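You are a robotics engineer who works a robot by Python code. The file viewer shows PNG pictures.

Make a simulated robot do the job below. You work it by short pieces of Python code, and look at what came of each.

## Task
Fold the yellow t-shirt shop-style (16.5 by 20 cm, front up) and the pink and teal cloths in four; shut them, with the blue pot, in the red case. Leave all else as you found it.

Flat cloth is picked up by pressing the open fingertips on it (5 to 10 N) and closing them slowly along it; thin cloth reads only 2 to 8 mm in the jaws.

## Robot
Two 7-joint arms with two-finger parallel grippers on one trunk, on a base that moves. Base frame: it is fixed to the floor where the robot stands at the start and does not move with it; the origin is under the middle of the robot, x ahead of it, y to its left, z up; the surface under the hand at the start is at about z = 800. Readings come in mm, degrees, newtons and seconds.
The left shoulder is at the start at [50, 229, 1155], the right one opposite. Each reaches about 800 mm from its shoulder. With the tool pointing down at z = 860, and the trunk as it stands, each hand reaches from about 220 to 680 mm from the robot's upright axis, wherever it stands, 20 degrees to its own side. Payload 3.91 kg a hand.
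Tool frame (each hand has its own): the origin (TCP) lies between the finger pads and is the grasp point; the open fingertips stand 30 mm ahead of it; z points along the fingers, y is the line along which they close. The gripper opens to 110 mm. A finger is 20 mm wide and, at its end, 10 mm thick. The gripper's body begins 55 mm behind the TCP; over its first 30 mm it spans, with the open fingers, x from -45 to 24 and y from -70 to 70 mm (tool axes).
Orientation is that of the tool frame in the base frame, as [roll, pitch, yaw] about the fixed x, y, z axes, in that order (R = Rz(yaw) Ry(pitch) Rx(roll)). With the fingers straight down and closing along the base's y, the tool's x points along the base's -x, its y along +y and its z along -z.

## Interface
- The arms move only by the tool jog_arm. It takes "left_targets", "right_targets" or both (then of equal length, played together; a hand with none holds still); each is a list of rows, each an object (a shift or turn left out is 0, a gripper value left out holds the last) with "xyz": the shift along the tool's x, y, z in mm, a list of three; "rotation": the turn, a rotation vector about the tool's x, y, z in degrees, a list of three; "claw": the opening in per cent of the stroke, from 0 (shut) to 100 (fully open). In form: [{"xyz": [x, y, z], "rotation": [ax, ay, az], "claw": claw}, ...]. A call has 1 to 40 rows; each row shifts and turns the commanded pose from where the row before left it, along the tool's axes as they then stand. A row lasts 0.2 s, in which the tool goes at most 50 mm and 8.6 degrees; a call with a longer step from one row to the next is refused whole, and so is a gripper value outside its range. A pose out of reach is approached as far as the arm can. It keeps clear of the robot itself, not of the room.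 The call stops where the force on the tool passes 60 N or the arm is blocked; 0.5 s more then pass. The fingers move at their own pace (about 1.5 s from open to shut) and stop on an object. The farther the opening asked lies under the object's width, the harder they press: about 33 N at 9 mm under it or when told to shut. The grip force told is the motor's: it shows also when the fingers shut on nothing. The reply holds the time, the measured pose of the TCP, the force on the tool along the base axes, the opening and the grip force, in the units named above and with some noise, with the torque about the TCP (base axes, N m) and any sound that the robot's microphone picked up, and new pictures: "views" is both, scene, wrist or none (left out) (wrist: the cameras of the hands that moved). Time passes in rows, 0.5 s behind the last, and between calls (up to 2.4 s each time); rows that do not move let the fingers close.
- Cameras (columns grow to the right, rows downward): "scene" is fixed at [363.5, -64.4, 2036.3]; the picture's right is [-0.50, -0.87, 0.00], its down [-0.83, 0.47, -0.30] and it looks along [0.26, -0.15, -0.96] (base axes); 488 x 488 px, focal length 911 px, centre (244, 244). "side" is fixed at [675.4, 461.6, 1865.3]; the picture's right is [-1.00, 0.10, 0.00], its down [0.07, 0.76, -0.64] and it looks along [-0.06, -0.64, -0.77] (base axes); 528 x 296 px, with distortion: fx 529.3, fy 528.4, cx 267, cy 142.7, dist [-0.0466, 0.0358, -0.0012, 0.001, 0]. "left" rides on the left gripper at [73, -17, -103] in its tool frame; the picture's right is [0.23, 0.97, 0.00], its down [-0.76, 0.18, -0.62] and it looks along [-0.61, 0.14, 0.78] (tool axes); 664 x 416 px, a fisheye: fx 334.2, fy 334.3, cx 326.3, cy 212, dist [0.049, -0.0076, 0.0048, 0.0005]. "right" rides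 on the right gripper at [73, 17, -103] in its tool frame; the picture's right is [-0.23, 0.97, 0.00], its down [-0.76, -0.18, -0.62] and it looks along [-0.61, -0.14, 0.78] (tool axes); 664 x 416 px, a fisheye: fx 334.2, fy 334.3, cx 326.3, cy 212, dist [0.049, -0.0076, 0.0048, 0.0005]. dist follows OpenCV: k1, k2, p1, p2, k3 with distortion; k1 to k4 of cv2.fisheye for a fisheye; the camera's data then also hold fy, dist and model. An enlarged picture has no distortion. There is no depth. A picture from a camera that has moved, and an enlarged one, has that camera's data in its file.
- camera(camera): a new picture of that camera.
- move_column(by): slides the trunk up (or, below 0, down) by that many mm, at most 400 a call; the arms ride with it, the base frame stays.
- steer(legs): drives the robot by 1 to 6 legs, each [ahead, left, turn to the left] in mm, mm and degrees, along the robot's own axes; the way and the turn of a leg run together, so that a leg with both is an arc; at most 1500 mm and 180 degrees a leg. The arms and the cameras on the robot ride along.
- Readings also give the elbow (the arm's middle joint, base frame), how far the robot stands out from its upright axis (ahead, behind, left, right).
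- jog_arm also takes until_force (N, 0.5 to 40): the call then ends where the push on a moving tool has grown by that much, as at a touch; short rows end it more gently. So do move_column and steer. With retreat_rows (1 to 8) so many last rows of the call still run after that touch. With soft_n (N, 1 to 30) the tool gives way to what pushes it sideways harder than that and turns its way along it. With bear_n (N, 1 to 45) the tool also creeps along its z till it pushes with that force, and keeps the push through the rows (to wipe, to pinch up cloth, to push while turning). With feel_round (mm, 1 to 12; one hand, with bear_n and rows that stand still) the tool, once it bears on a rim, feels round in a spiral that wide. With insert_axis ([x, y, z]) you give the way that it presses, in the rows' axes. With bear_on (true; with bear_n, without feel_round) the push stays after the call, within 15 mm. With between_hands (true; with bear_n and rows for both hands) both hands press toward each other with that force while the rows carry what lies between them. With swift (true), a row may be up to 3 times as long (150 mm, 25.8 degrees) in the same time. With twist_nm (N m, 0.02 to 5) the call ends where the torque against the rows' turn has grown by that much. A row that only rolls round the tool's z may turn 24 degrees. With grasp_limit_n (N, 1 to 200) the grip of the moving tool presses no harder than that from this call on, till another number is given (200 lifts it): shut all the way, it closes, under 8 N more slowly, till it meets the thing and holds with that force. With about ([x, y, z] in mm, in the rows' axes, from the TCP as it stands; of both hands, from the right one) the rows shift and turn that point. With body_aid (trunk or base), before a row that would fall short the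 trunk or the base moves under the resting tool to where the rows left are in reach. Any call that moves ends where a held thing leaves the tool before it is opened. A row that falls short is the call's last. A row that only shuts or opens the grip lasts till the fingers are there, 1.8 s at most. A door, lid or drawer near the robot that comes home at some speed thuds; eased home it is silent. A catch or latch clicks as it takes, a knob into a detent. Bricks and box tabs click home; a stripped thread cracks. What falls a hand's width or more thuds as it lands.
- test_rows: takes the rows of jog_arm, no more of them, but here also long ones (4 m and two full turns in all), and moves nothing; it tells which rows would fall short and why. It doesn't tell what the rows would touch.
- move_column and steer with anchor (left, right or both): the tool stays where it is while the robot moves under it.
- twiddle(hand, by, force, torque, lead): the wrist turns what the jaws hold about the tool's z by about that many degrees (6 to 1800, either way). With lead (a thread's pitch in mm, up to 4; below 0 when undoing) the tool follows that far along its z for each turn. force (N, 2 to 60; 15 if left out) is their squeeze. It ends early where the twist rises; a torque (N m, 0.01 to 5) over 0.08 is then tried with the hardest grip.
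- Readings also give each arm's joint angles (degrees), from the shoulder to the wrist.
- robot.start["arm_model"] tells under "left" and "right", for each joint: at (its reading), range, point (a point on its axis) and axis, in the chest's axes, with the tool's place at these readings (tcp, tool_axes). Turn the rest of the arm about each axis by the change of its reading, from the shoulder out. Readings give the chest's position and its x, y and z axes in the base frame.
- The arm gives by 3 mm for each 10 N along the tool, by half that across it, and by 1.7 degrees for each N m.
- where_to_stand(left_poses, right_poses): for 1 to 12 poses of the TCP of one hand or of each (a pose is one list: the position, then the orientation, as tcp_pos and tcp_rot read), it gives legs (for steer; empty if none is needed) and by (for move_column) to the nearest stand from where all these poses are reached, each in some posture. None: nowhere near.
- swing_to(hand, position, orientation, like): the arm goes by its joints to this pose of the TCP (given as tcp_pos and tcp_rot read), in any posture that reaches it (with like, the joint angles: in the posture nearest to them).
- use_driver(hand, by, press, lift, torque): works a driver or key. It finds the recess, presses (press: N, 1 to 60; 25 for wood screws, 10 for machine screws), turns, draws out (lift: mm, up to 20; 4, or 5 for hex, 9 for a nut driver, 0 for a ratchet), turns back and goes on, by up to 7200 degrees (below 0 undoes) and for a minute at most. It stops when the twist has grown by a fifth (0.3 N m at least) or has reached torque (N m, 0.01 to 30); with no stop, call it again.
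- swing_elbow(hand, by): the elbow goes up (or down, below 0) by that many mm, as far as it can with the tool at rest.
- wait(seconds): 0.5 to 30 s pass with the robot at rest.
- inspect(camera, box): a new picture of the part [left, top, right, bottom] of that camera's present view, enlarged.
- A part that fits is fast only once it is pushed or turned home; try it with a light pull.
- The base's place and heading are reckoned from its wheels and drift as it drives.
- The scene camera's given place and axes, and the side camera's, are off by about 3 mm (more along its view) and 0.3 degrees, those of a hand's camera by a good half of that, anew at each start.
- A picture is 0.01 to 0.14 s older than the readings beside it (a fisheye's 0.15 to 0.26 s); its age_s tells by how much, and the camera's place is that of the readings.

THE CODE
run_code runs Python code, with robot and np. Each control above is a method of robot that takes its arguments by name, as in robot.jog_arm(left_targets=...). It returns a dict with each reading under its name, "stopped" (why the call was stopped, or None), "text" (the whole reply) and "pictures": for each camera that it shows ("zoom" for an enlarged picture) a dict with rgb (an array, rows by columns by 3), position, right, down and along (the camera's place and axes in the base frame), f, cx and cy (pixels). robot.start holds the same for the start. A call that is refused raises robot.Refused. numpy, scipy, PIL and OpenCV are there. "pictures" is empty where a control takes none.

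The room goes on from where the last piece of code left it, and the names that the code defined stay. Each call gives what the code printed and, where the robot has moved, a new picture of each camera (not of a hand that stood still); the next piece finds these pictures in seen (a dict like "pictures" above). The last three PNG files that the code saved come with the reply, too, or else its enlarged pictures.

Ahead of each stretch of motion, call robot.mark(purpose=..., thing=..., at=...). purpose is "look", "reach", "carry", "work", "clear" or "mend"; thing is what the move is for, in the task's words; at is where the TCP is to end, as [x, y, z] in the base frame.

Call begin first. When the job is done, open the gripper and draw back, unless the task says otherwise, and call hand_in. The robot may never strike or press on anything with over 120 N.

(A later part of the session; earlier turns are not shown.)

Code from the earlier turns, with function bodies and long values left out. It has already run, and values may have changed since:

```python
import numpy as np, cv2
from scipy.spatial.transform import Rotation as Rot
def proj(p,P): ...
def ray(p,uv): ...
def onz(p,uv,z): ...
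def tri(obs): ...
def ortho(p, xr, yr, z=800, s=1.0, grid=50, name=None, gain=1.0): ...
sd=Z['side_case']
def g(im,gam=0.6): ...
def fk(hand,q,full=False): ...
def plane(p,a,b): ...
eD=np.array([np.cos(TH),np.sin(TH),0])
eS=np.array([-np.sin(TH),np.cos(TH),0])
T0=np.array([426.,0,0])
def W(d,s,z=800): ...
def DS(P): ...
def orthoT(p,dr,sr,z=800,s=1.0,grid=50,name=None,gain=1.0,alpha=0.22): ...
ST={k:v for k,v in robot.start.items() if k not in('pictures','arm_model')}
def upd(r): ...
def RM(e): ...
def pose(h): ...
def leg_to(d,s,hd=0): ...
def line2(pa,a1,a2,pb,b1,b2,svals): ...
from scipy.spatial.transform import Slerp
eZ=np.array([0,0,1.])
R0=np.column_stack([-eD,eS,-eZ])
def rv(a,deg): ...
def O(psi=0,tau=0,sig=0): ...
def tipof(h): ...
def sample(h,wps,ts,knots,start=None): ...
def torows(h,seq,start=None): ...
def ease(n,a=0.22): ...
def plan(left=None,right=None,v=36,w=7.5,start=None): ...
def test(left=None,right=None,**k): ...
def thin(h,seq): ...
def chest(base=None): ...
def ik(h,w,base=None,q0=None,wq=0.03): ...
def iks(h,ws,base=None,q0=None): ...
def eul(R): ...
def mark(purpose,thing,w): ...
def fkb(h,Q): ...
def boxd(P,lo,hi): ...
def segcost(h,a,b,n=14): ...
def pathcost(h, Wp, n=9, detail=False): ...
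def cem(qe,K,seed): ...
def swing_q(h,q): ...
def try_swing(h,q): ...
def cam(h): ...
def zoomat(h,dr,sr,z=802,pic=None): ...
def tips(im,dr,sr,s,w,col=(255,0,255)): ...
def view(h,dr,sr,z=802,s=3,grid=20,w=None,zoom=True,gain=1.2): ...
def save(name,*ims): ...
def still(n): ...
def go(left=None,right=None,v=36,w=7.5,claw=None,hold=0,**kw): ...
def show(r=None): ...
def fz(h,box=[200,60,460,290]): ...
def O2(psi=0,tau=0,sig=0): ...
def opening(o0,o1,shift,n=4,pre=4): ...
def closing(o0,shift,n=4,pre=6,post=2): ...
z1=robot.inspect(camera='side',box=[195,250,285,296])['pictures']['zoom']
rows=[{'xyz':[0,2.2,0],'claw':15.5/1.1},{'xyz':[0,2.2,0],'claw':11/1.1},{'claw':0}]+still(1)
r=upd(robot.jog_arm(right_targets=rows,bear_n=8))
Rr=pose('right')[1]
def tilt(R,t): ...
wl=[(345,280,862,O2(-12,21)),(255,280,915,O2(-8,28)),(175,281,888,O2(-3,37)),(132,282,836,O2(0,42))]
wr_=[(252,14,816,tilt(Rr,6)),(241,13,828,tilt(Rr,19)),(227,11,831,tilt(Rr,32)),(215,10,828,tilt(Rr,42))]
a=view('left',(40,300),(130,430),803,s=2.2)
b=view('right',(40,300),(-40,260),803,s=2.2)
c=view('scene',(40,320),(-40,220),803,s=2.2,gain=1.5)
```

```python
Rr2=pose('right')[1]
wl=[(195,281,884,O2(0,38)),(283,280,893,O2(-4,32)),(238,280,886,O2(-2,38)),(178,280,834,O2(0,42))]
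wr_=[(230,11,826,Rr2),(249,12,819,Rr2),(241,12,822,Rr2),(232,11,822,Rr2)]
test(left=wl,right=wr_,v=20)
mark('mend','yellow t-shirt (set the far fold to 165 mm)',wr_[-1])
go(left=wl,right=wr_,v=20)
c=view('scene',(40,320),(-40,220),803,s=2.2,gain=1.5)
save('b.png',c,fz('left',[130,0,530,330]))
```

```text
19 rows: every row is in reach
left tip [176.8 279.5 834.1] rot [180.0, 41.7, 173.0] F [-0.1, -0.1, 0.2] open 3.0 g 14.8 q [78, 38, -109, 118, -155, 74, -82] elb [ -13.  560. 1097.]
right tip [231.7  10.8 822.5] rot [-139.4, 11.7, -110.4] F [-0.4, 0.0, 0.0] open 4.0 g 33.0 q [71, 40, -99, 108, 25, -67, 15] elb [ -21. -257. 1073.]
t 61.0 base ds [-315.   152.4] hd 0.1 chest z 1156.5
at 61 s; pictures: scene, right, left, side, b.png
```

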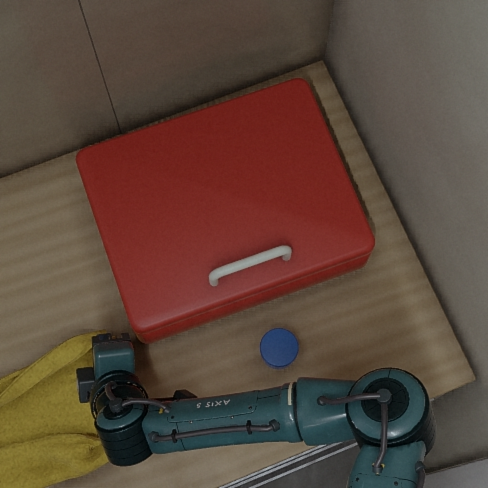

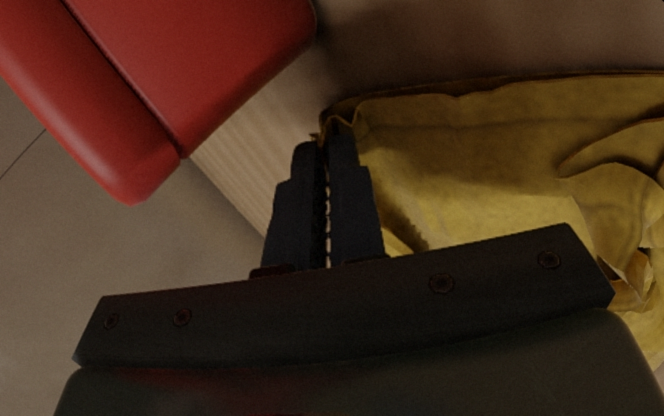

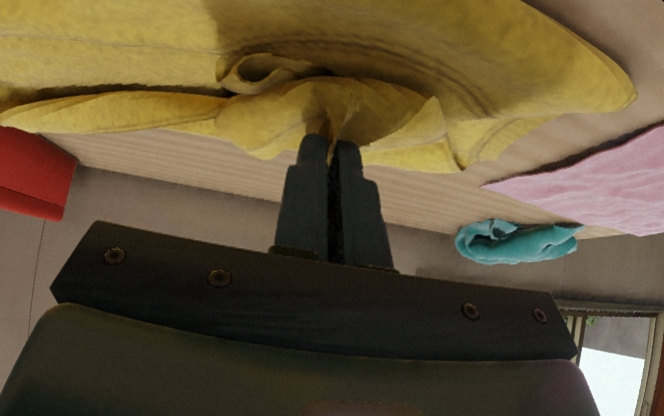

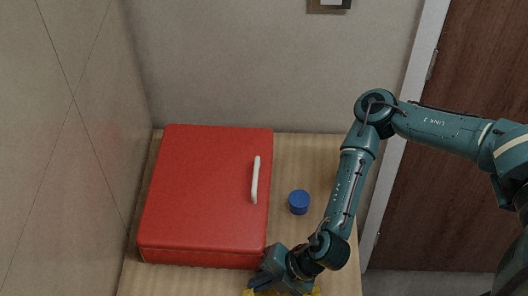

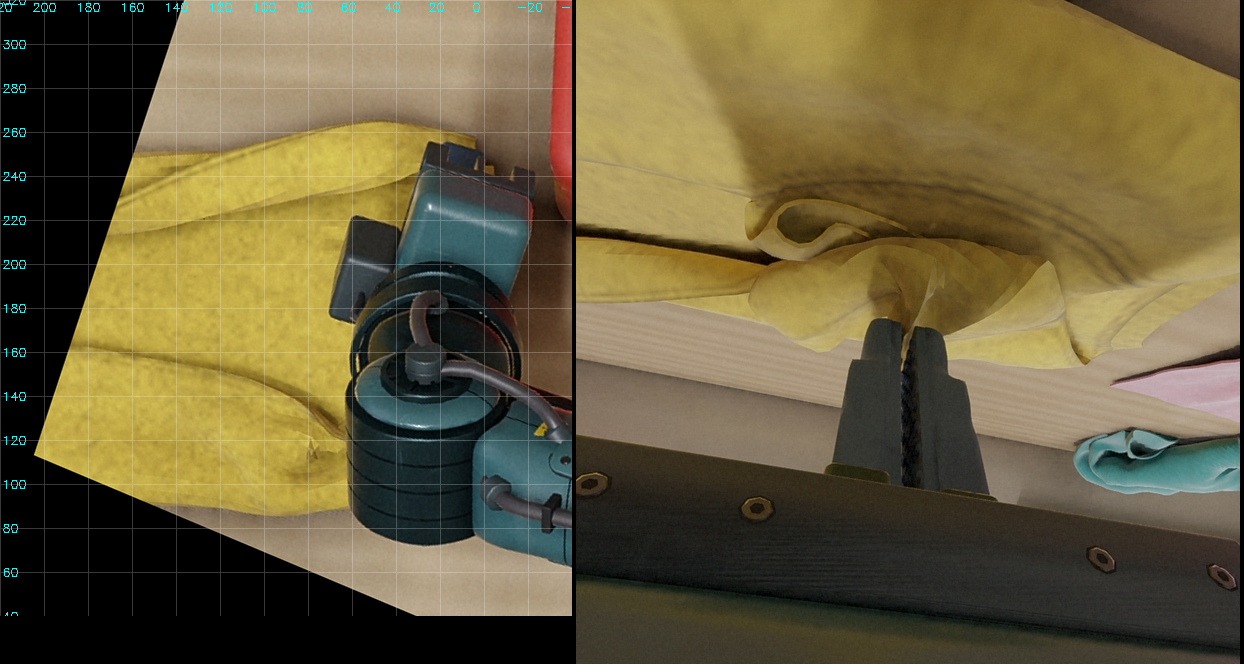

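```python
mark('work','yellow t-shirt (lay the far flap down)',(226,11,820,Rr2))
go(left=[(168,281,826,None)],right=[(226,11,820,None)],v=8)
mark('clear','yellow t-shirt (let go of the far flap)',(190,11,862,Rr2))
r=upd(robot.jog_arm(left_targets=[{'claw':26/1.1}],right_targets=[{'claw':15/1.1}]))
wl=[(140,280,862,O2(0,40)),(120,250,940,O2(0,18)),(120,210,1010,O2(0,0),38)]
wr_=[(195,11,858,Rr2),(185,-20,965,O(85,18)),(232,-205,975,O(87,-10),50)]
test(left=wl,right=wr_)
mark('reach','red case (handle)',wr_[-1])
go(left=wl,right=wr_)
```

```text
left tip [168.7 281.4 826. ] rot [180.0, 41.7, 173.0] F [0.2, -0.4, 0.3] open 3.0 g 14.8 q [77, 38, -109, 119, -157, 74, -80] elb [ -17.  561. 1092.]
right tip [226.1  10.5 819.5] rot [-139.4, 11.7, -110.4] F [-0.5, 0.3, 0.1] open 4.0 g 32.7 q [72, 40, -101, 108, 25, -67, 17] elb [ -21. -257. 1075.]
t 61.9 base ds [-315.   152.4] hd 0.1 chest z 1156.1
13 rows: every row is in reach
left tip [ 120.4  210.4 1010.7] rot [179.9, 0.1, 173.0] F [-0.1, 0.0, 0.0] open 38.0 g 0.0 q [98, 24, -86, 99, -82, 96, -105] elb [  25.  494. 1198.]
right tip [ 231.1 -205.   974.4] rot [170.1, -0.4, -100.2] F [0.0, 0.2, -0.1] open 50.5 g 0.1 q [94, 44, -90, 62, 94, -103, -69] elb [ -23. -277. 1171.]
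t 65.7 base ds [-315.   152.4] hd 0.1 chest z 1155.6
at 66 s; pictures: scene, right, left, side
```

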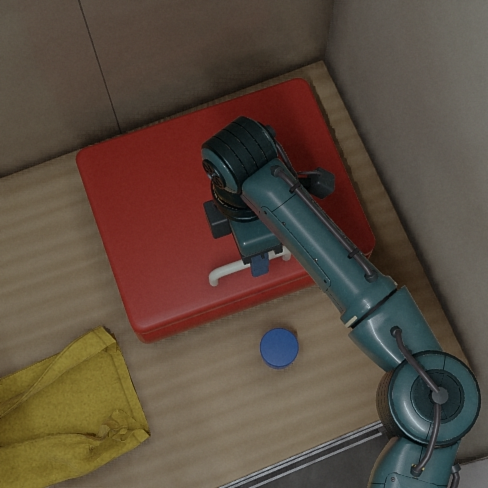

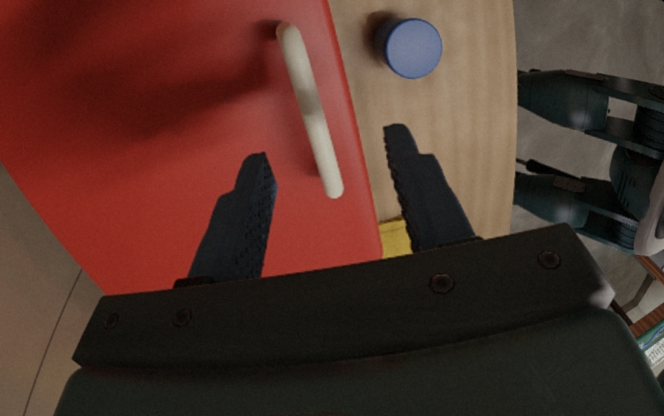

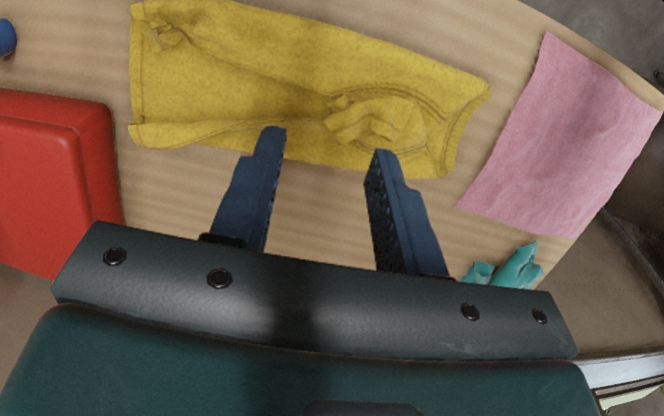

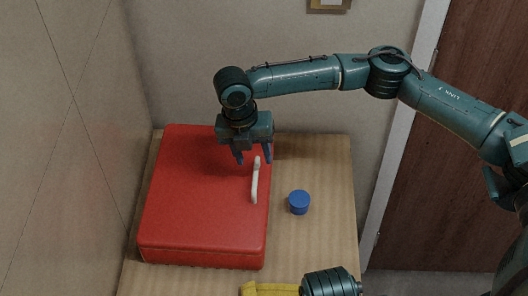

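```python
a=view('left',(40,300),(-30,430),806,s=2.4); zA=view.last
c=view('scene',(40,300),(-30,220),806,s=2.4,gain=1.5)
save('a.png',a)
b=view('right',(170,300),(-290,-120),925,s=3.5,grid=10); hz2=view.last
save('b.png',c,b)
save('c.png',g(zA['rgb'],.85),g(hz2['rgb'],.8))
```

```text
at 66 s; pictures: a.png, b.png, c.png
```

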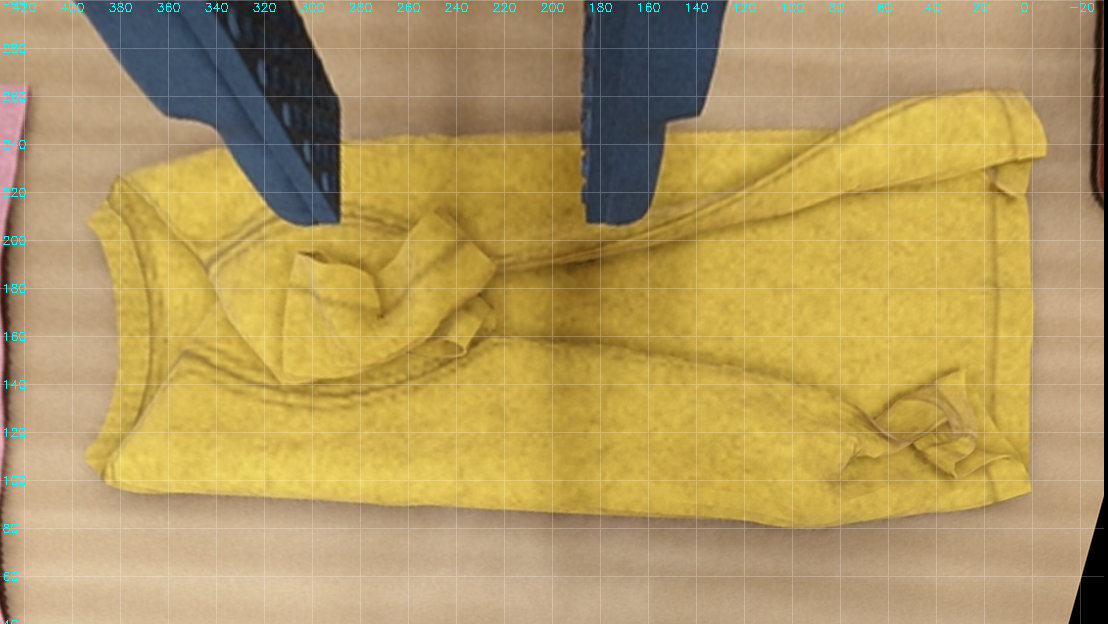

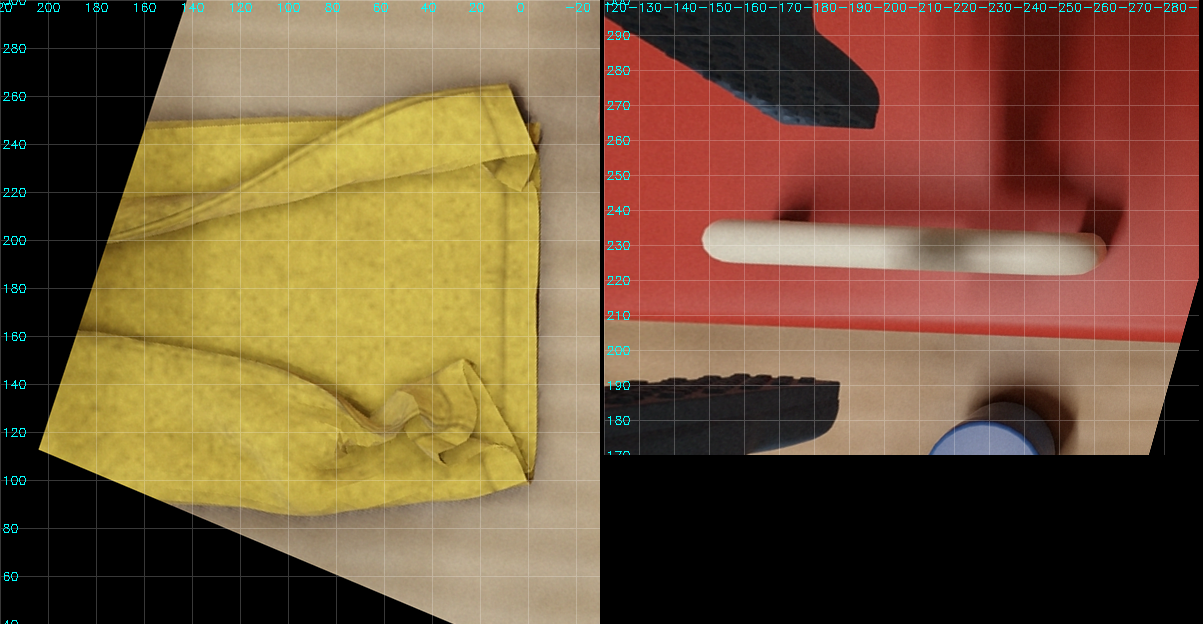

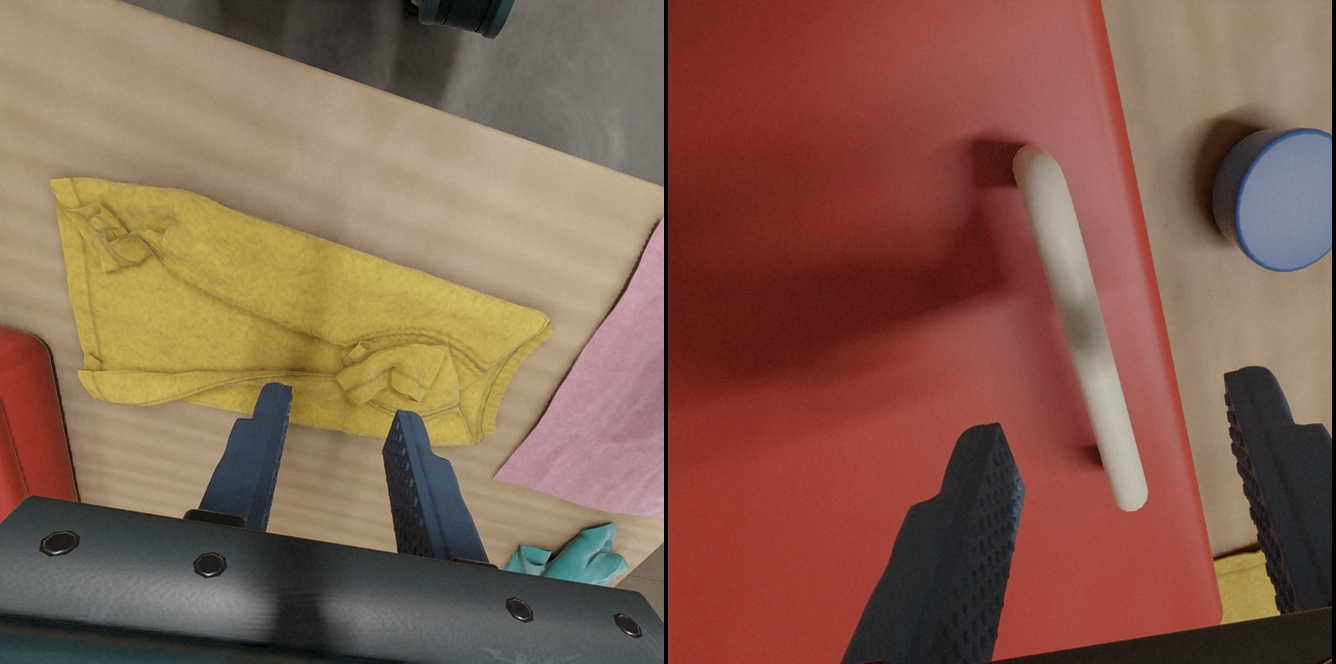

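```python
def OH(t): return O2(0,0)*0+rv(eZ,-2.7)@rv(eS,-t)@rv(eZ,90)@R0
mark('reach','red case (handle)',(226.5,-205,910,OH(-10)))
go(right=[(226.5,-205,910,OH(-10),40)],v=22)
r=upd(robot.jog_arm(right_targets=[{'claw':0}]+still(2))); show(r)
HB=np.array([229.5,927.]); HG=np.array([470.,858.])
def lidpt(al,P=None):
    v=(HB if P is None else np.array(P))-HG; a=np.radians(al)
    return HG+np.array([v[0]*np.cos(a)+v[1]*np.sin(a),-v[0]*np.sin(a)+v[1]*np.cos(a)])
def hw(al,t):
    b=lidpt(al); R=OH(t); z=R[:,2]
    return (b[0]+17*(z@eD),-205-(b[0]-229.5)*0.047,b[1]+17*z[2],R)
mark('work','red case (open the lid)',hw(45,25))
a=plan(right=[hw(5,-8)],v=5)
r=upd(robot.jog_arm(**a,until_force=22)); show(r); print(r['text'])
```

```text
left tip [ 120.6  210.3 1010.8] rot [179.9, 0.1, 173.0] F [-0.2, 0.1, -0.1] open 38.0 g 0.0 q [98, 24, -86, 99, -82, 96, -105] elb [  26.  494. 1199.]
right tip [ 227.  -205.1  909.3] rot [170.2, 0.0, -99.6] F [0.0, 0.5, 0.2] open 40.6 g 0.1 q [88, 46, -92, 63, 94, -95, -69] elb [ -26. -281. 1147.]
t 66.9 base ds [-315.   152.4] hd 0.1 chest z 1157.1
left tip [ 120.5  210.3 1010.8] rot [179.9, 0.1, 173.0] F [-0.3, 0.0, -0.1] open 38.0 g 0.1 q [98, 24, -86, 99, -82, 96, -105] elb [  26.  494. 1199.]
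right tip [ 226.8 -205.1  910. ] rot [170.3, 0.0, -99.6] F [0.0, 0.0, 0.6] open 11.6 g 33.2 q [88, 46, -92, 63, 94, -95, -69] elb [ -27. -281. 1147.]
t 68.3 base ds [-315.   152.4] hd 0.1 chest z 1157.1
left tip [ 121.2  209.9 1010.6] rot [179.8, 0.1, 173.0] F [-0.2, 0.1, 0.1] open 38.0 g 0.0 q [98, 24, -86, 99, -82, 96, -105] elb [  26.  494. 1199.]
right tip [ 234.9 -205.6  930.9] rot [171.6, 0.1, -99.6] F [1.0, 0.2, -6.6] open 11.6 g 32.5 q [90, 45, -91, 63, 93, -97, -69] elb [ -25. -280. 1155.]
t 69.9 base ds [-315.   152.4] hd 0.1 chest z 1157.0
time: 69.9
left_tcp_pos: [571.8, 193.5, 1040.6]
left_tcp_rot: [179.8, 0.1, 173.0]
left_contact_force: [-0.2, 0.1, 0.1]
left_wrist_torque: [-0.01, -0.02, 0.02]
left_opening: 38.0
left_grasp_force: 0.0
left_joint angles: [98.0, 24.3, -86.4, 99.3, -81.8, 95.7, -104.6]
left_elbow: [512.1, 487.1, 1199.0]
right_tcp_pos: [638.4, -233.5, 960.6]
right_tcp_rot: [171.6, 0.1, -99.6]
right_contact_force: [1.0, 0.2, -6.6]
right_wrist_torque: [0.0, 0.04, 0.12]
right_opening: 11.6
right_grasp_force: 32.5
right_joint angles: [89.6, 45.2, -90.9, 62.8, 93.3, -96.7, -69.4]
right_elbow: [367.0, -274.9, 1154.9]
right joints allow a turn about the tool's z of: [240.0, -100.0]
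trunk travel left (down, up): [-377.0, 126.0]
robot x, y, heading: [131.9, 189.7, -6.9]
stands out: [620.0, 300.0, 390.0, 490.0]
chest position: [137.5, 189.6, 1157.0]
chest axes: [[0.9932, -0.1161, -0.0007], [0.1161, 0.9932, 0.0004], [0.0007, -0.0005, 1.0]]
at 70 s; pictures: scene, right, side
```

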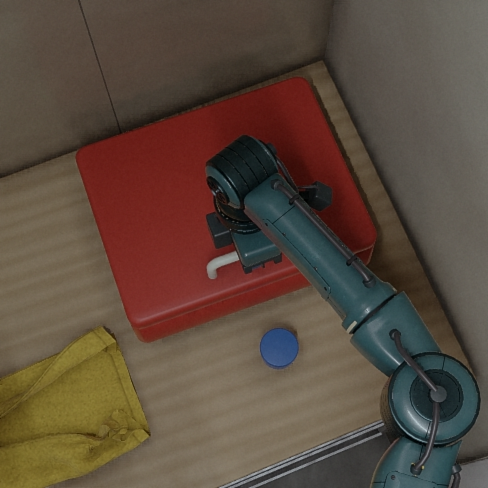

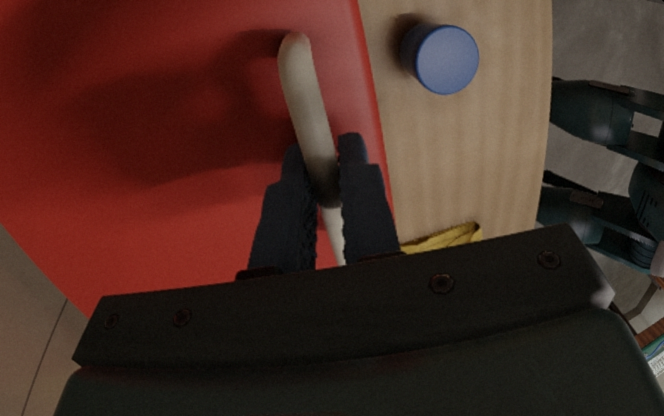

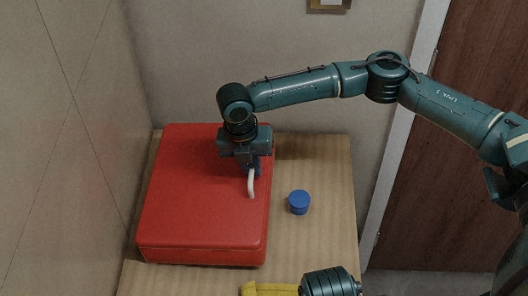

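```python
z1=robot.inspect(camera='side',box=[115,110,325,290])['pictures']['zoom']
save('a.png',cv2.resize(g(sd['rgb'][150:,80:400],.8),None,fx=2.2,fy=2.2),cv2.resize(g(z1['rgb'][150:,80:400],.8),None,fx=2.2,fy=2.2))
z2=robot.inspect(camera='scene',box=[110,270,210,370])['pictures']['zoom']
save('b.png',g(z2['rgb'],.7))
```

```text
at 70 s; pictures: a.png, b.png
```

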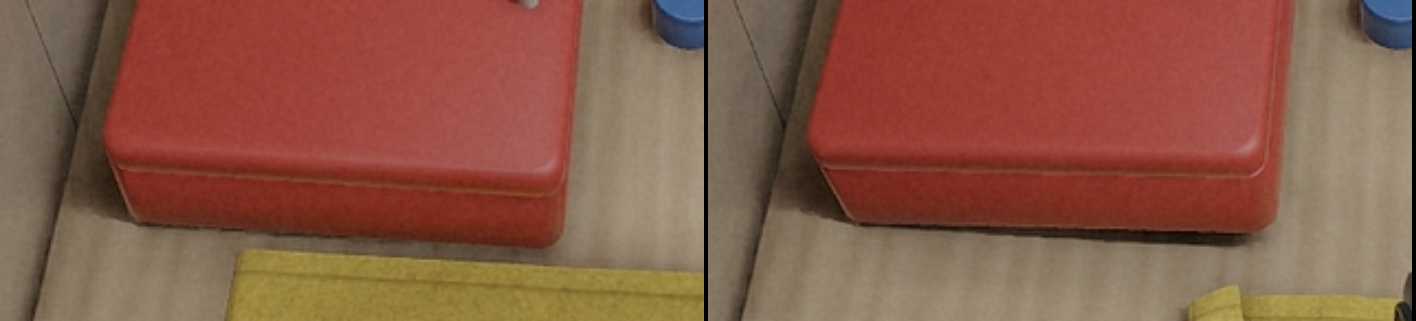

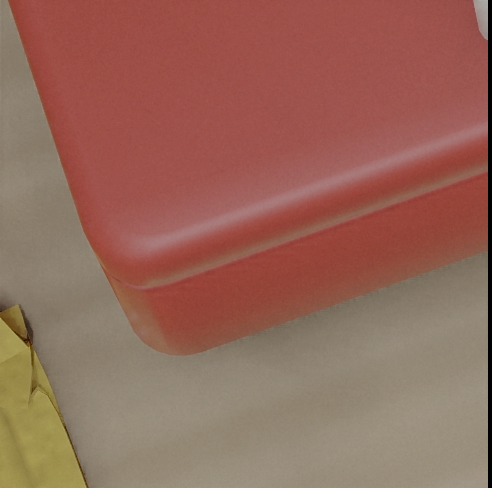

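```python
def Rz_x(z,x):
    T=np.column_stack([eD,eS,eZ]); z=T@np.array(z,float); z/=np.linalg.norm(z); x=T@np.array(x,float); x=x-(x@z)*z; x/=np.linalg.norm(x)
    return np.column_stack([x,np.cross(z,x),z])
qL=np.array(ST['left_joint angles'],float)
for z,x in (((0.62,-0.58,-0.53),(-0.78,-0.44,-0.44)),((0.62,-0.62,-0.48),(-0.78,-0.6,0.0)),((0.62,-0.62,-0.48),(0,0,1)),((0.62,-0.62,-0.48),(-0.6,0.3,-0.7))):
    Rk=Rz_x(z,x); iks('left',[(213,-195,872,Rk),(213,-195,845,Rk)],q0=qL)
    test(left=[(135,10,945,Rot.from_matrix(np.array([R0,Rk])).mean().as_matrix(),0),(183,-185,876,Rk),(215,-195,872,Rk),(215,-195,845,Rk)])
```

```text
left [ 213 -195  872] err 32.7 [64, -20, -91, 56, -161, 35, -63] elb [  -5.  259. 1031.]
left [ 213 -195  845] err 37.1 [62, -20, -92, 53, -161, 32, -64] elb [ -10.  259. 1021.]
17 rows: left hand would fall short: row 14, 15, 16, 17 (row 14: joint 2 at its end (1 is at the shoulder); short by 27.0 mm and 2.0 degrees; no clear posture reaches the last pose from here; it does with the base 0.0 mm ahead and -100.0 to the left; with body_aid the robot looks for a place from which the rows are in reach)
left [ 213 -195  872] err 28.3 [64, -20, -92, 55, -161, 32, -36] elb [  -4.  259. 1032.]
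left [ 213 -195  845] err 33.6 [61, -20, -92, 52, -161, 29, -38] elb [ -11.  259. 1019.]
17 rows: left hand would fall short: row 14, 15, 16, 17 (row 14: joint 2, 5 at its end (1 is at the shoulder); short by 18.0 mm and 2.0 degrees; no clear posture reaches the last pose from here; it does with the base 0.0 mm ahead and -100.0 to the left; with body_aid the robot looks for a place from which the rows are in reach)
left [ 213 -195  872] err 28.3 [64, -20, -92, 55, -161, 32, 58] elb [  -5.  259. 1032.]
left [ 213 -195  845] err 33.6 [61, -20, -92, 52, -161, 29, 55] elb [ -11.  259. 1019.]
26 rows: left hand would fall short: row 22, 23, 25 (row 22: joint 2, 5 at its end (1 is at the shoulder); short by 7.0 mm and 1.0 degrees; no clear posture reaches the last pose from here; it does with the base 0.0 mm ahead and -100.0 to the left; with body_aid the robot looks for a place from which the rows are in reach)
left [ 213 -195  872] err 28.3 [64, -20, -92, 55, -161, 32, -109] elb [  -4.  259. 1032.]
left [ 213 -195  845] err 33.5 [61, -20, -92, 52, -161, 29, -111] elb [ -11.  259. 1020.]
17 rows: left hand would fall short: row 14, 15, 16 (row 14: the arm would meet the robot's body; short by 20.0 mm and 2.0 degrees; no clear posture reaches the last pose from here; it does with the base 0.0 mm ahead and -100.0 to the left; with body_aid the robot looks for a place from which the rows are in reach)
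at 70 s; pictures: scene, side
```

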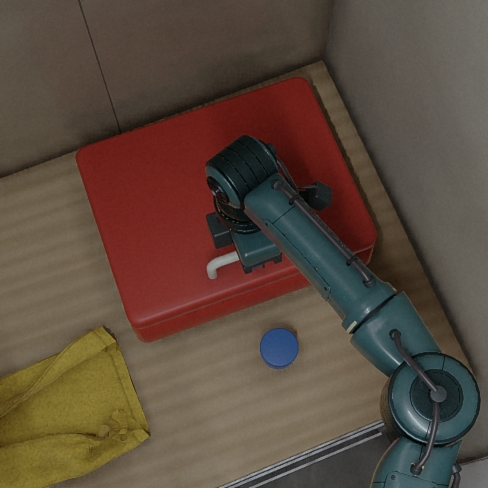

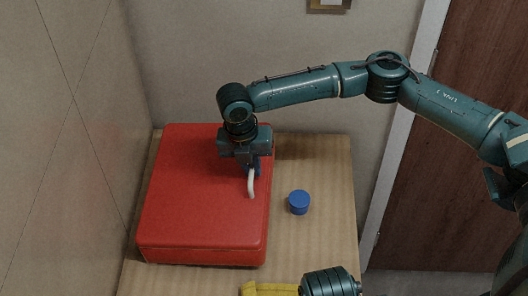

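```python
Rk=Rz_x((0.66,-0.55,-0.51),(-0.75,-0.5,-0.4))
iks('left',[(213,-195,872,Rk),(213,-195,845,Rk)],base=(-315,47,0),q0=qL)
iks('right',[hw(5,-8),hw(45,25)],base=(-315,47,0),q0=np.array(ST['right_joint angles']))
mark('reach','red case (steady its body)',(213,-195,872,Rk))
r=upd(robot.steer(legs=[leg_to(-315,47)],anchor='right')); show(r); print(ST['stands out'])
```

```text
left [ 213 -195  872] err 0.5 [83, -11, -115, 73, -161, 42, -25] elb [  32.  197. 1110.]
left [ 213 -195  845] err 2.2 [90, -20, -133, 70, -161, 36, -4] elb [  21.  156. 1145.]
right [ 234. -205.  931.] err 0.0 [89, 36, -90, 67, 94, -96, -56] elb [  -2. -347. 1154.]
right [ 356. -211. 1061.] err 0.0 [99, 34, -87, 64, 80, -80, -57] elb [-1.000e+00 -3.390e+02  1.202e+03]
left tip [ 120.5  104.7 1010.6] rot [179.8, 0.1, 173.0] F [-0.2, -0.2, -0.1] open 38.0 g 0.0 q [98, 24, -86, 99, -82, 96, -105] elb [  25.  388. 1199.]
right tip [ 233.3 -204.7  931.1] rot [171.8, -0.1, -99.6] F [-1.6, 0.5, -4.0] open 11.6 g 33.0 q [89, 37, -90, 69, 94, -96, -55] elb [ 1.000e+00 -3.510e+02  1.154e+03]
t 72.8 base ds [-311.4   49.5] hd 0.4 chest z 1156.9
[630.0, 300.0, 390.0, 460.0]
at 73 s; pictures: scene, left, side
```

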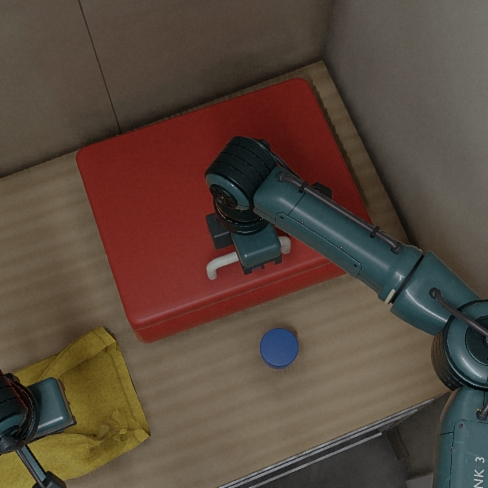

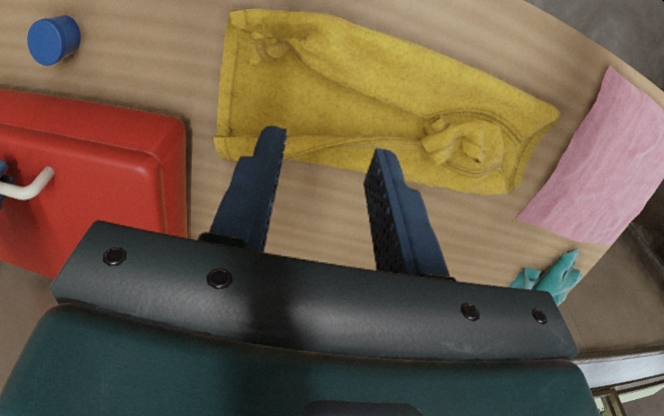

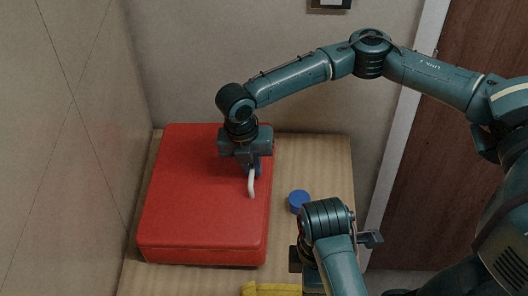

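```python
def boxpts(lo,hi,st=10):
    ax=[np.linspace(l,h,max(2,int((h-l)/st)+1)) for l,h in zip(lo,hi)]
    return np.array(np.meshgrid(*ax,indexing='ij')).reshape(3,-1).T
def hand_pts(h,w,op=0,fingers=False):
    sg=-1 if h=='left' else 1
    P=[boxpts((-24,-63,-115),(24,63,-55)),boxpts((-47,-18,-118),(-24,18,-66)),boxpts((62,sg*17-18,-135),(100,sg*17+18,-95)),boxpts((-13,-op/2-20,-55),(13,op/2+20,-35))]
    th=np.linspace(0,2*np.pi,20)
    for z,r in((-120,42),(-140,44),(-160,55),(-190,65),(-220,55)): P.append(np.c_[r*np.cos(th),r*np.sin(th),np.full(20,z)])
    if fingers:
        P+= [boxpts((-10,op/2,-35),(10,op/2+12,30),6),boxpts((-10,-op/2-12,-35),(10,-op/2,30),6)]
    P=np.vstack(P); R=w[3]; X=W(*w[:3])-30*R[:,2]+P@R.T
    return (X-T0)@np.array([eD,eS,eZ]).T
def cur(h): return (*tipof(h),pose(h)[1])
from scipy.spatial import cKDTree
def gap(A,B): return cKDTree(A).query(B)[0].min()
RH=hand_pts('right',cur('right'),12,True)
for z,x in (((0.6,-0.52,-0.6),(-0.75,-0.5,-0.3)),((0.55,-0.58,-0.6),(-0.75,-0.5,-0.3)),((0.55,-0.58,-0.6),(-0.8,-0.6,-0.1)),((0.5,-0.62,-0.6),(-0.8,-0.6,-0.1)),((0.6,-0.6,-0.53),(-0.75,-0.6,-0.1))):
    Rk=Rz_x(z,x)
    for zz in (872,845):
        P=hand_pts('left',(205,-195,zz,Rk))
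        print(z,zz,'case',boxd(P,(210,-385,800),(490,-30,918)).min().round(),'pot',(np.hypot(np.maximum(np.hypot(P[:,0]-132,P[:,1]+203)-27,0),np.maximum(P[:,2]-841,0))).min().round(),'table',(P[:,2].min()-800).round(),'RH',gap(RH,P).round())
    test(left=[(135,-50,945,Rot.from_matrix(np.array([R0,Rk])).mean().as_matrix(),0),(183,-188,876,Rk),(215,-195,872,Rk),(215,-195,845,Rk)])
```

```text
(0.6, -0.52, -0.6) 872 case 32.0 pot 57.0 table 70.0 RH 38.0
(0.6, -0.52, -0.6) 845 case 26.0 pot 35.0 table 43.0 RH 39.0
14 rows: every row is in reach
(0.55, -0.58, -0.6) 872 case 24.0 pot 60.0 table 69.0 RH 39.0
(0.55, -0.58, -0.6) 845 case 18.0 pot 39.0 table 42.0 RH 37.0
14 rows: every row is in reach
(0.55, -0.58, -0.6) 872 case 26.0 pot 58.0 table 70.0 RH 39.0
(0.55, -0.58, -0.6) 845 case 16.0 pot 36.0 table 43.0 RH 37.0
14 rows: every row is in reach
(0.5, -0.62, -0.6) 872 case 20.0 pot 61.0 table 71.0 RH 39.0
(0.5, -0.62, -0.6) 845 case 10.0 pot 40.0 table 44.0 RH 37.0
14 rows: every row is in reach
(0.6, -0.6, -0.53) 872 case 29.0 pot 51.0 table 61.0 RH 48.0
(0.6, -0.6, -0.53) 845 case 22.0 pot 32.0 table 34.0 RH 46.0
14 rows: every row is in reach
at 73 s; pictures: scene, side
```

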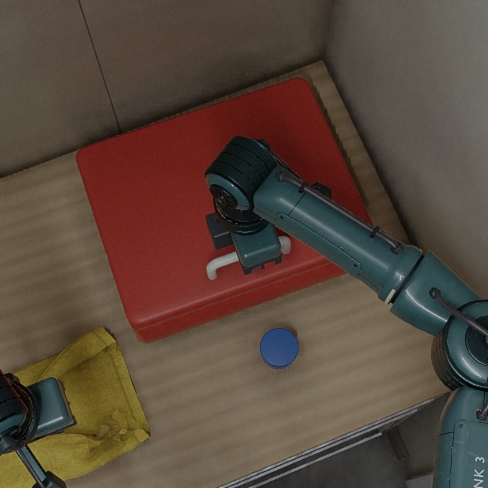

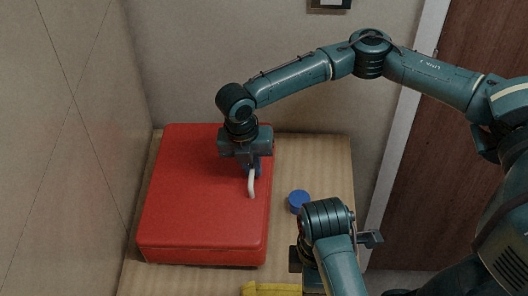

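```python
Rk=Rz_x((0.62,-0.54,-0.57),(-0.75,-0.5,-0.35))
def mid(A,B,t=0.5): return Slerp([0,1],Rot.from_matrix(np.array([A,B])))(t).as_matrix()
wl=[(125,-70,930,mid(R0,Rk,.6),0),(177,-192,874,Rk)]
def pathcheck(h,fn):
    out=[]
    for p,R,o in plan.seqs[h]:
        P=hand_pts(h,(*DS(p+30*R[:,2]),R),ST[h+'_opening'] if o is None else o,True); out.append(fn(P))
    return np.round(np.min(out,axis=0))
test(left=wl)
print(pathcheck('left',lambda P:[boxd(P,(205,-385,800),(490,-30,918)).min(),np.hypot(np.maximum(np.hypot(P[:,0]-132,P[:,1]+203)-27,0),np.maximum(P[:,2]-841,0)).min(),P[:,2].min()-800,gap(RH,P)]))
mark('reach','red case (steady its body)',wl[-1])
go(left=wl)
pl=cam('left')
im=g(pl['rgb'],.7).copy()
for zz in (820,860,880,895):
    for s in np.arange(-300,-60,10):
        u=proj(pl,W(209+(zz-820)*0.085+(s+205)*0.047,s,zz)); cv2.circle(im,tuple(np.round(u).astype(int)),1,(0,255,255) if zz!=895 else (0,255,0),-1)
save('a.png',cv2.resize(im,None,fx=1.8,fy=1.8))
```

```text
12 rows: every row is in reach
[19. 24. 62. 55.]
left tip [ 177.  -192.3  873.9] rot [-127.8, 21.1, -153.8] F [0.2, -0.1, 0.2] open 0.0 g 25.6 q [69, -7, -97, 81, -161, 53, -46] elb [  23.  223. 1045.]
right tip [ 233.6 -204.7  931.5] rot [171.8, -0.1, -99.6] F [-0.2, 0.9, -4.7] open 11.6 g 33.0 q [90, 37, -90, 69, 94, -96, -55] elb [ 1.000e+00 -3.510e+02  1.154e+03]
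t 75.7 base ds [-311.4   49.5] hd 0.4 chest z 1156.9
at 76 s; pictures: scene, left, side, a.png
```

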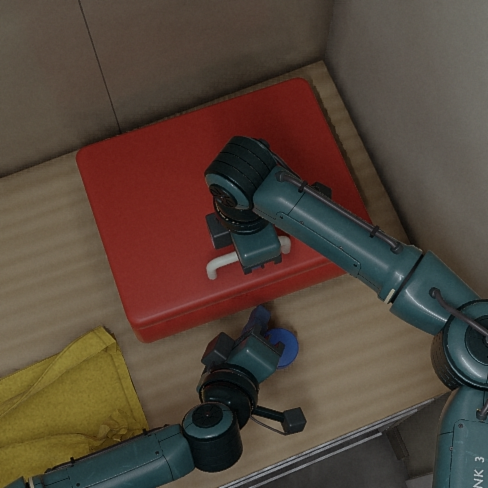

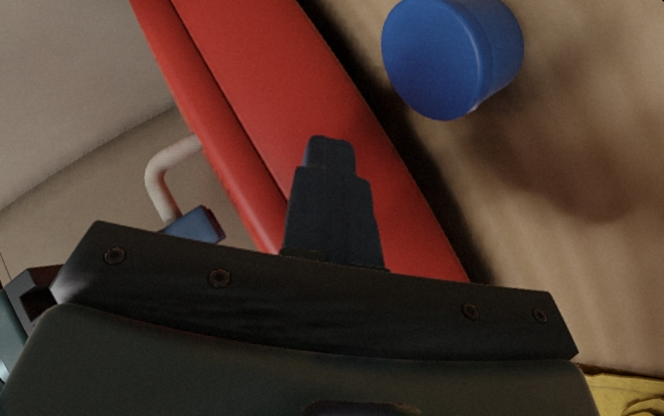

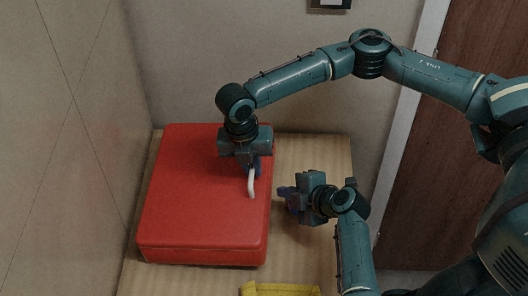

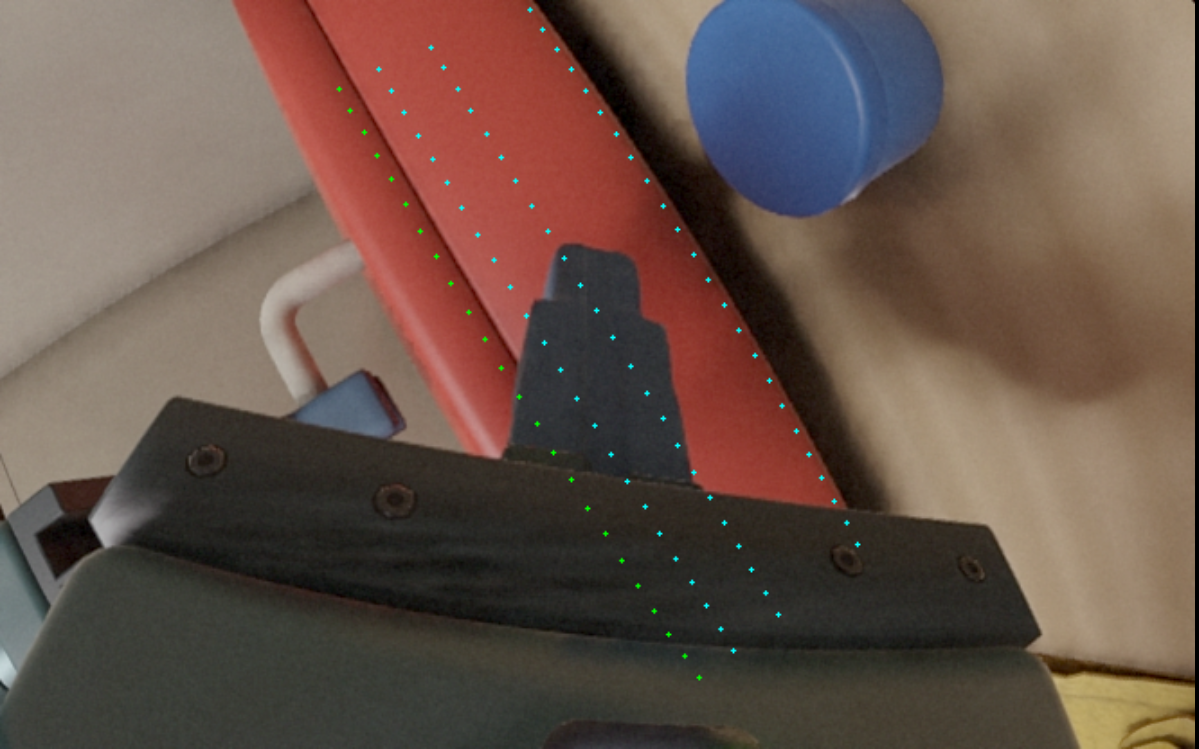

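```python
def lin(h,dsz,n):
    R=pose(h)[1]; v=R.T@(dsz[0]*eD+dsz[1]*eS+dsz[2]*eZ)/n
    return [{'xyz':v.tolist()} for _ in range(n)]
def Fd(h):
    F=np.array(ST[h+'_contact_force']); return np.round([F@eD,F@eS,F[2]],1)
mark('work','red case (steady its body)',(207,-195,870,Rk))
r=upd(robot.jog_arm(left_targets=lin('left',(16,-3,-4),2)+lin('left',(30,0,0),15),until_force=9)); show(r); print(Fd('left'),Fd('right'))
```

```text
STOPPED: stopped in row 8 (left hand): the force on the tool changed by as much as was asked; the commanded pose now lies on the row's line, as far along as the tool got
left tip [ 196.1 -195.5  870.1] rot [-127.6, 20.8, -154.1] F [0.2, -0.2, 0.0] open 0.0 g 25.7 q [69, -7, -97, 76, -160, 48, -48] elb [  22.  219. 1047.]
right tip [ 235.5 -205.6  930.6] rot [171.9, -0.1, -99.8] F [1.3, -0.1, -6.3] open 11.6 g 33.1 q [89, 37, -90, 69, 94, -96, -55] elb [   2. -350. 1154.]
t 78.0 base ds [-311.3   49.4] hd 0.4 chest z 1156.8
stopped in row 8 (left hand): the force on the tool changed by as much as was asked; the commanded pose now lies on the row's line, as far along as the tool got
[ 0.2 -0.2  0. ] [ 1.3  0.1 -6.3]
at 78 s; pictures: scene, left, side
```

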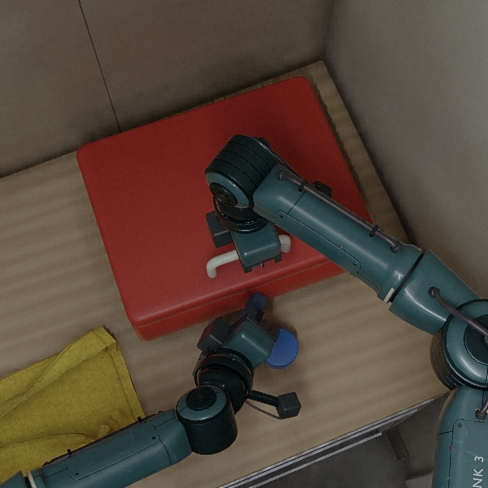

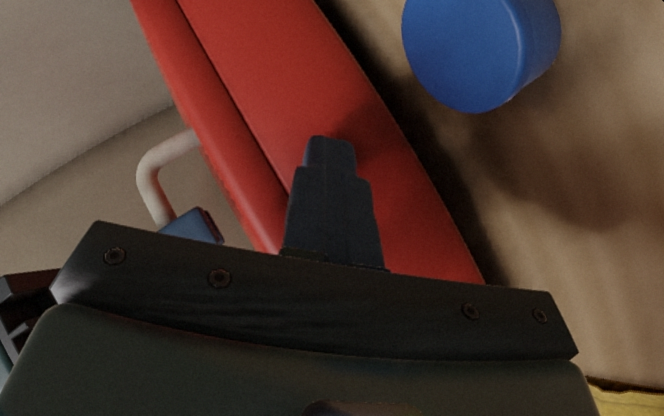

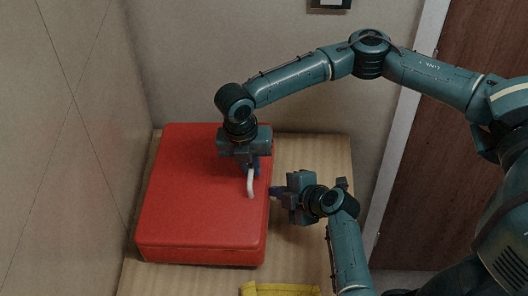

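```python
r=upd(robot.jog_arm(left_targets=lin('left',(7,0,-1),3)+still(2))); show(r); print(Fd('left'),Fd('right'))
```

```text
left tip [ 198.2 -196.6  869.1] rot [-127.6, 20.8, -154.0] F [-8.2, 1.4, 0.9] open 0.0 g 25.2 q [69, -8, -97, 76, -159, 48, -48] elb [  23.  217. 1047.]
right tip [ 237.5 -205.7  930.2] rot [172.1, -0.1, -99.8] F [7.5, -1.1, -8.9] open 11.6 g 33.3 q [89, 37, -90, 68, 94, -96, -55] elb [ 1.000e+00 -3.490e+02  1.154e+03]
t 79.0 base ds [-311.3   49.4] hd 0.4 chest z 1156.7
[-8.3  0.4  0.9] [ 7.6 -0.2 -8.9]
at 79 s; pictures: scene, side
```

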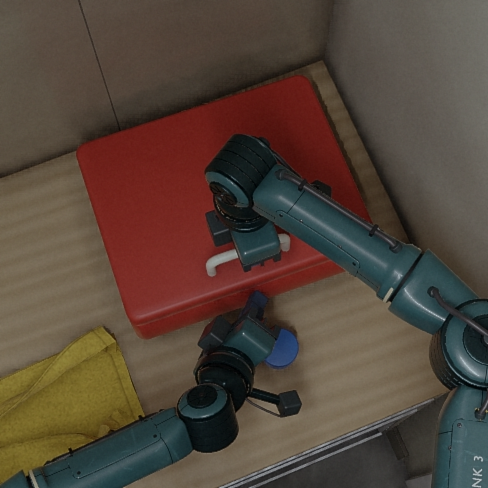

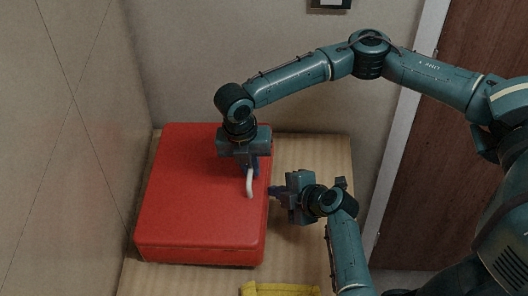

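```python
mark('work','red case (free the lid from its catch)',(203,-197,855,Rk))
r=upd(robot.jog_arm(left_targets=lin('left',(4,0,-4),2)+lin('left',(3,0,-11),5)+still(2))); show(r); print(Fd('left'),Fd('right'))
z1=robot.inspect(camera='side',box=[115,110,325,290])['pictures']['zoom']
save('a.png',cv2.resize(g(z1['rgb'],.8),None,fx=2,fy=2))
```

```text
left tip [ 203.8 -197.1  854.2] rot [-127.7, 20.6, -154.2] F [-11.6, 2.1, 0.5] open 0.0 g 25.6 q [68, -8, -98, 73, -160, 45, -48] elb [  19.  214. 1041.]
right tip [ 239.2 -206.2  929.8] rot [172.6, -0.1, -100.0] F [11.6, -1.9, -10.1] open 11.6 g 32.8 q [89, 37, -90, 69, 94, -95, -55] elb [   2. -349. 1154.]
t 81.0 base ds [-311.3   49.4] hd 0.4 chest z 1156.7
[-11.8   0.7   0.5] [ 11.7  -0.5 -10.1]
at 81 s; pictures: scene, left, side, a.png
```

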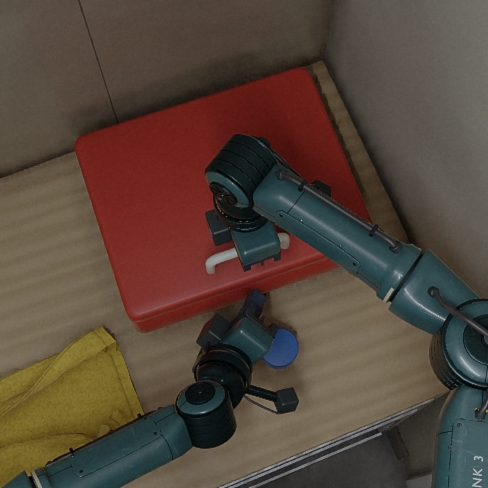

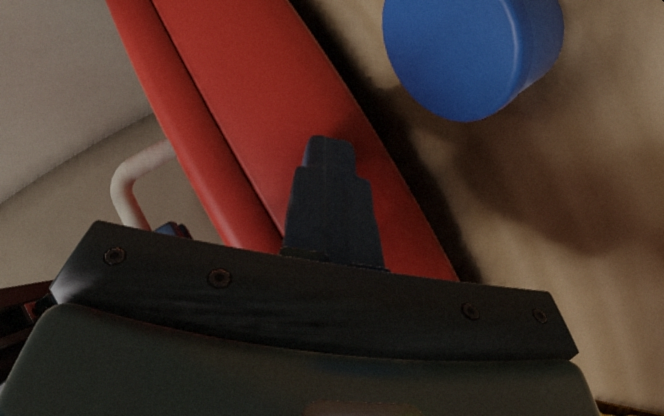

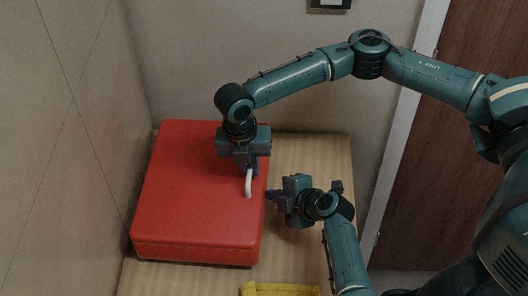

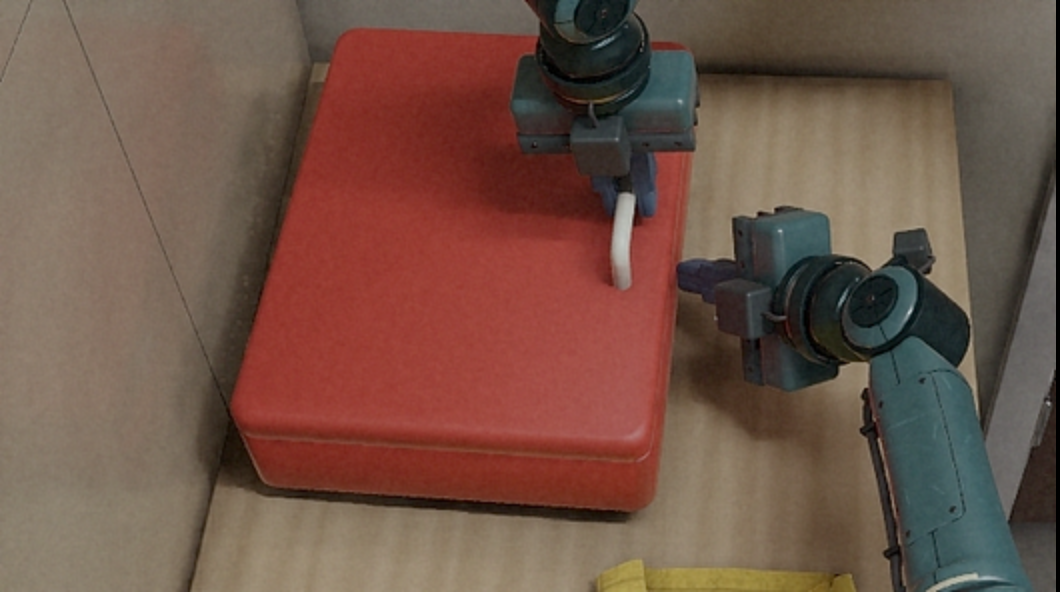

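```python
mark('work','red case (back it against the wall to steady it)',(232,-197,845,Rk))
Rh=rv(eZ,2.7)@pose('right')[1]
a=plan(left=[(216,-197,849,None),(222,-197,845,None)],right=[(252,-206,917,mid(pose('right')[1],Rh,.6)),(258,-206,910.5,Rh)],v=6)
r=upd(robot.jog_arm(**a)); show(r); print(Fd('left'),Fd('right'))
z1=robot.inspect(camera='side',box=[115,110,325,290])['pictures']['zoom']
save('a.png',cv2.resize(g(z1['rgb'],.8),None,fx=2,fy=2))
```

```text
left tip [ 222.7 -196.3  844.9] rot [-127.7, 20.7, -154.1] F [-9.3, 1.5, 0.1] open 0.0 g 25.9 q [68, -9, -98, 67, -159, 41, -50] elb [  18.  209. 1040.]
right tip [ 256.3 -205.6  911.7] rot [172.3, 0.0, -97.7] F [8.1, -1.6, -7.8] open 11.6 g 32.8 q [88, 33, -91, 61, 93, -94, -61] elb [  12. -331. 1145.]
t 82.7 base ds [-311.3   49.4] hd 0.4 chest z 1156.7
[-9.4  0.4  0.1] [ 8.2 -0.6 -7.8]
at 83 s; pictures: scene, right, left, side, a.png
```

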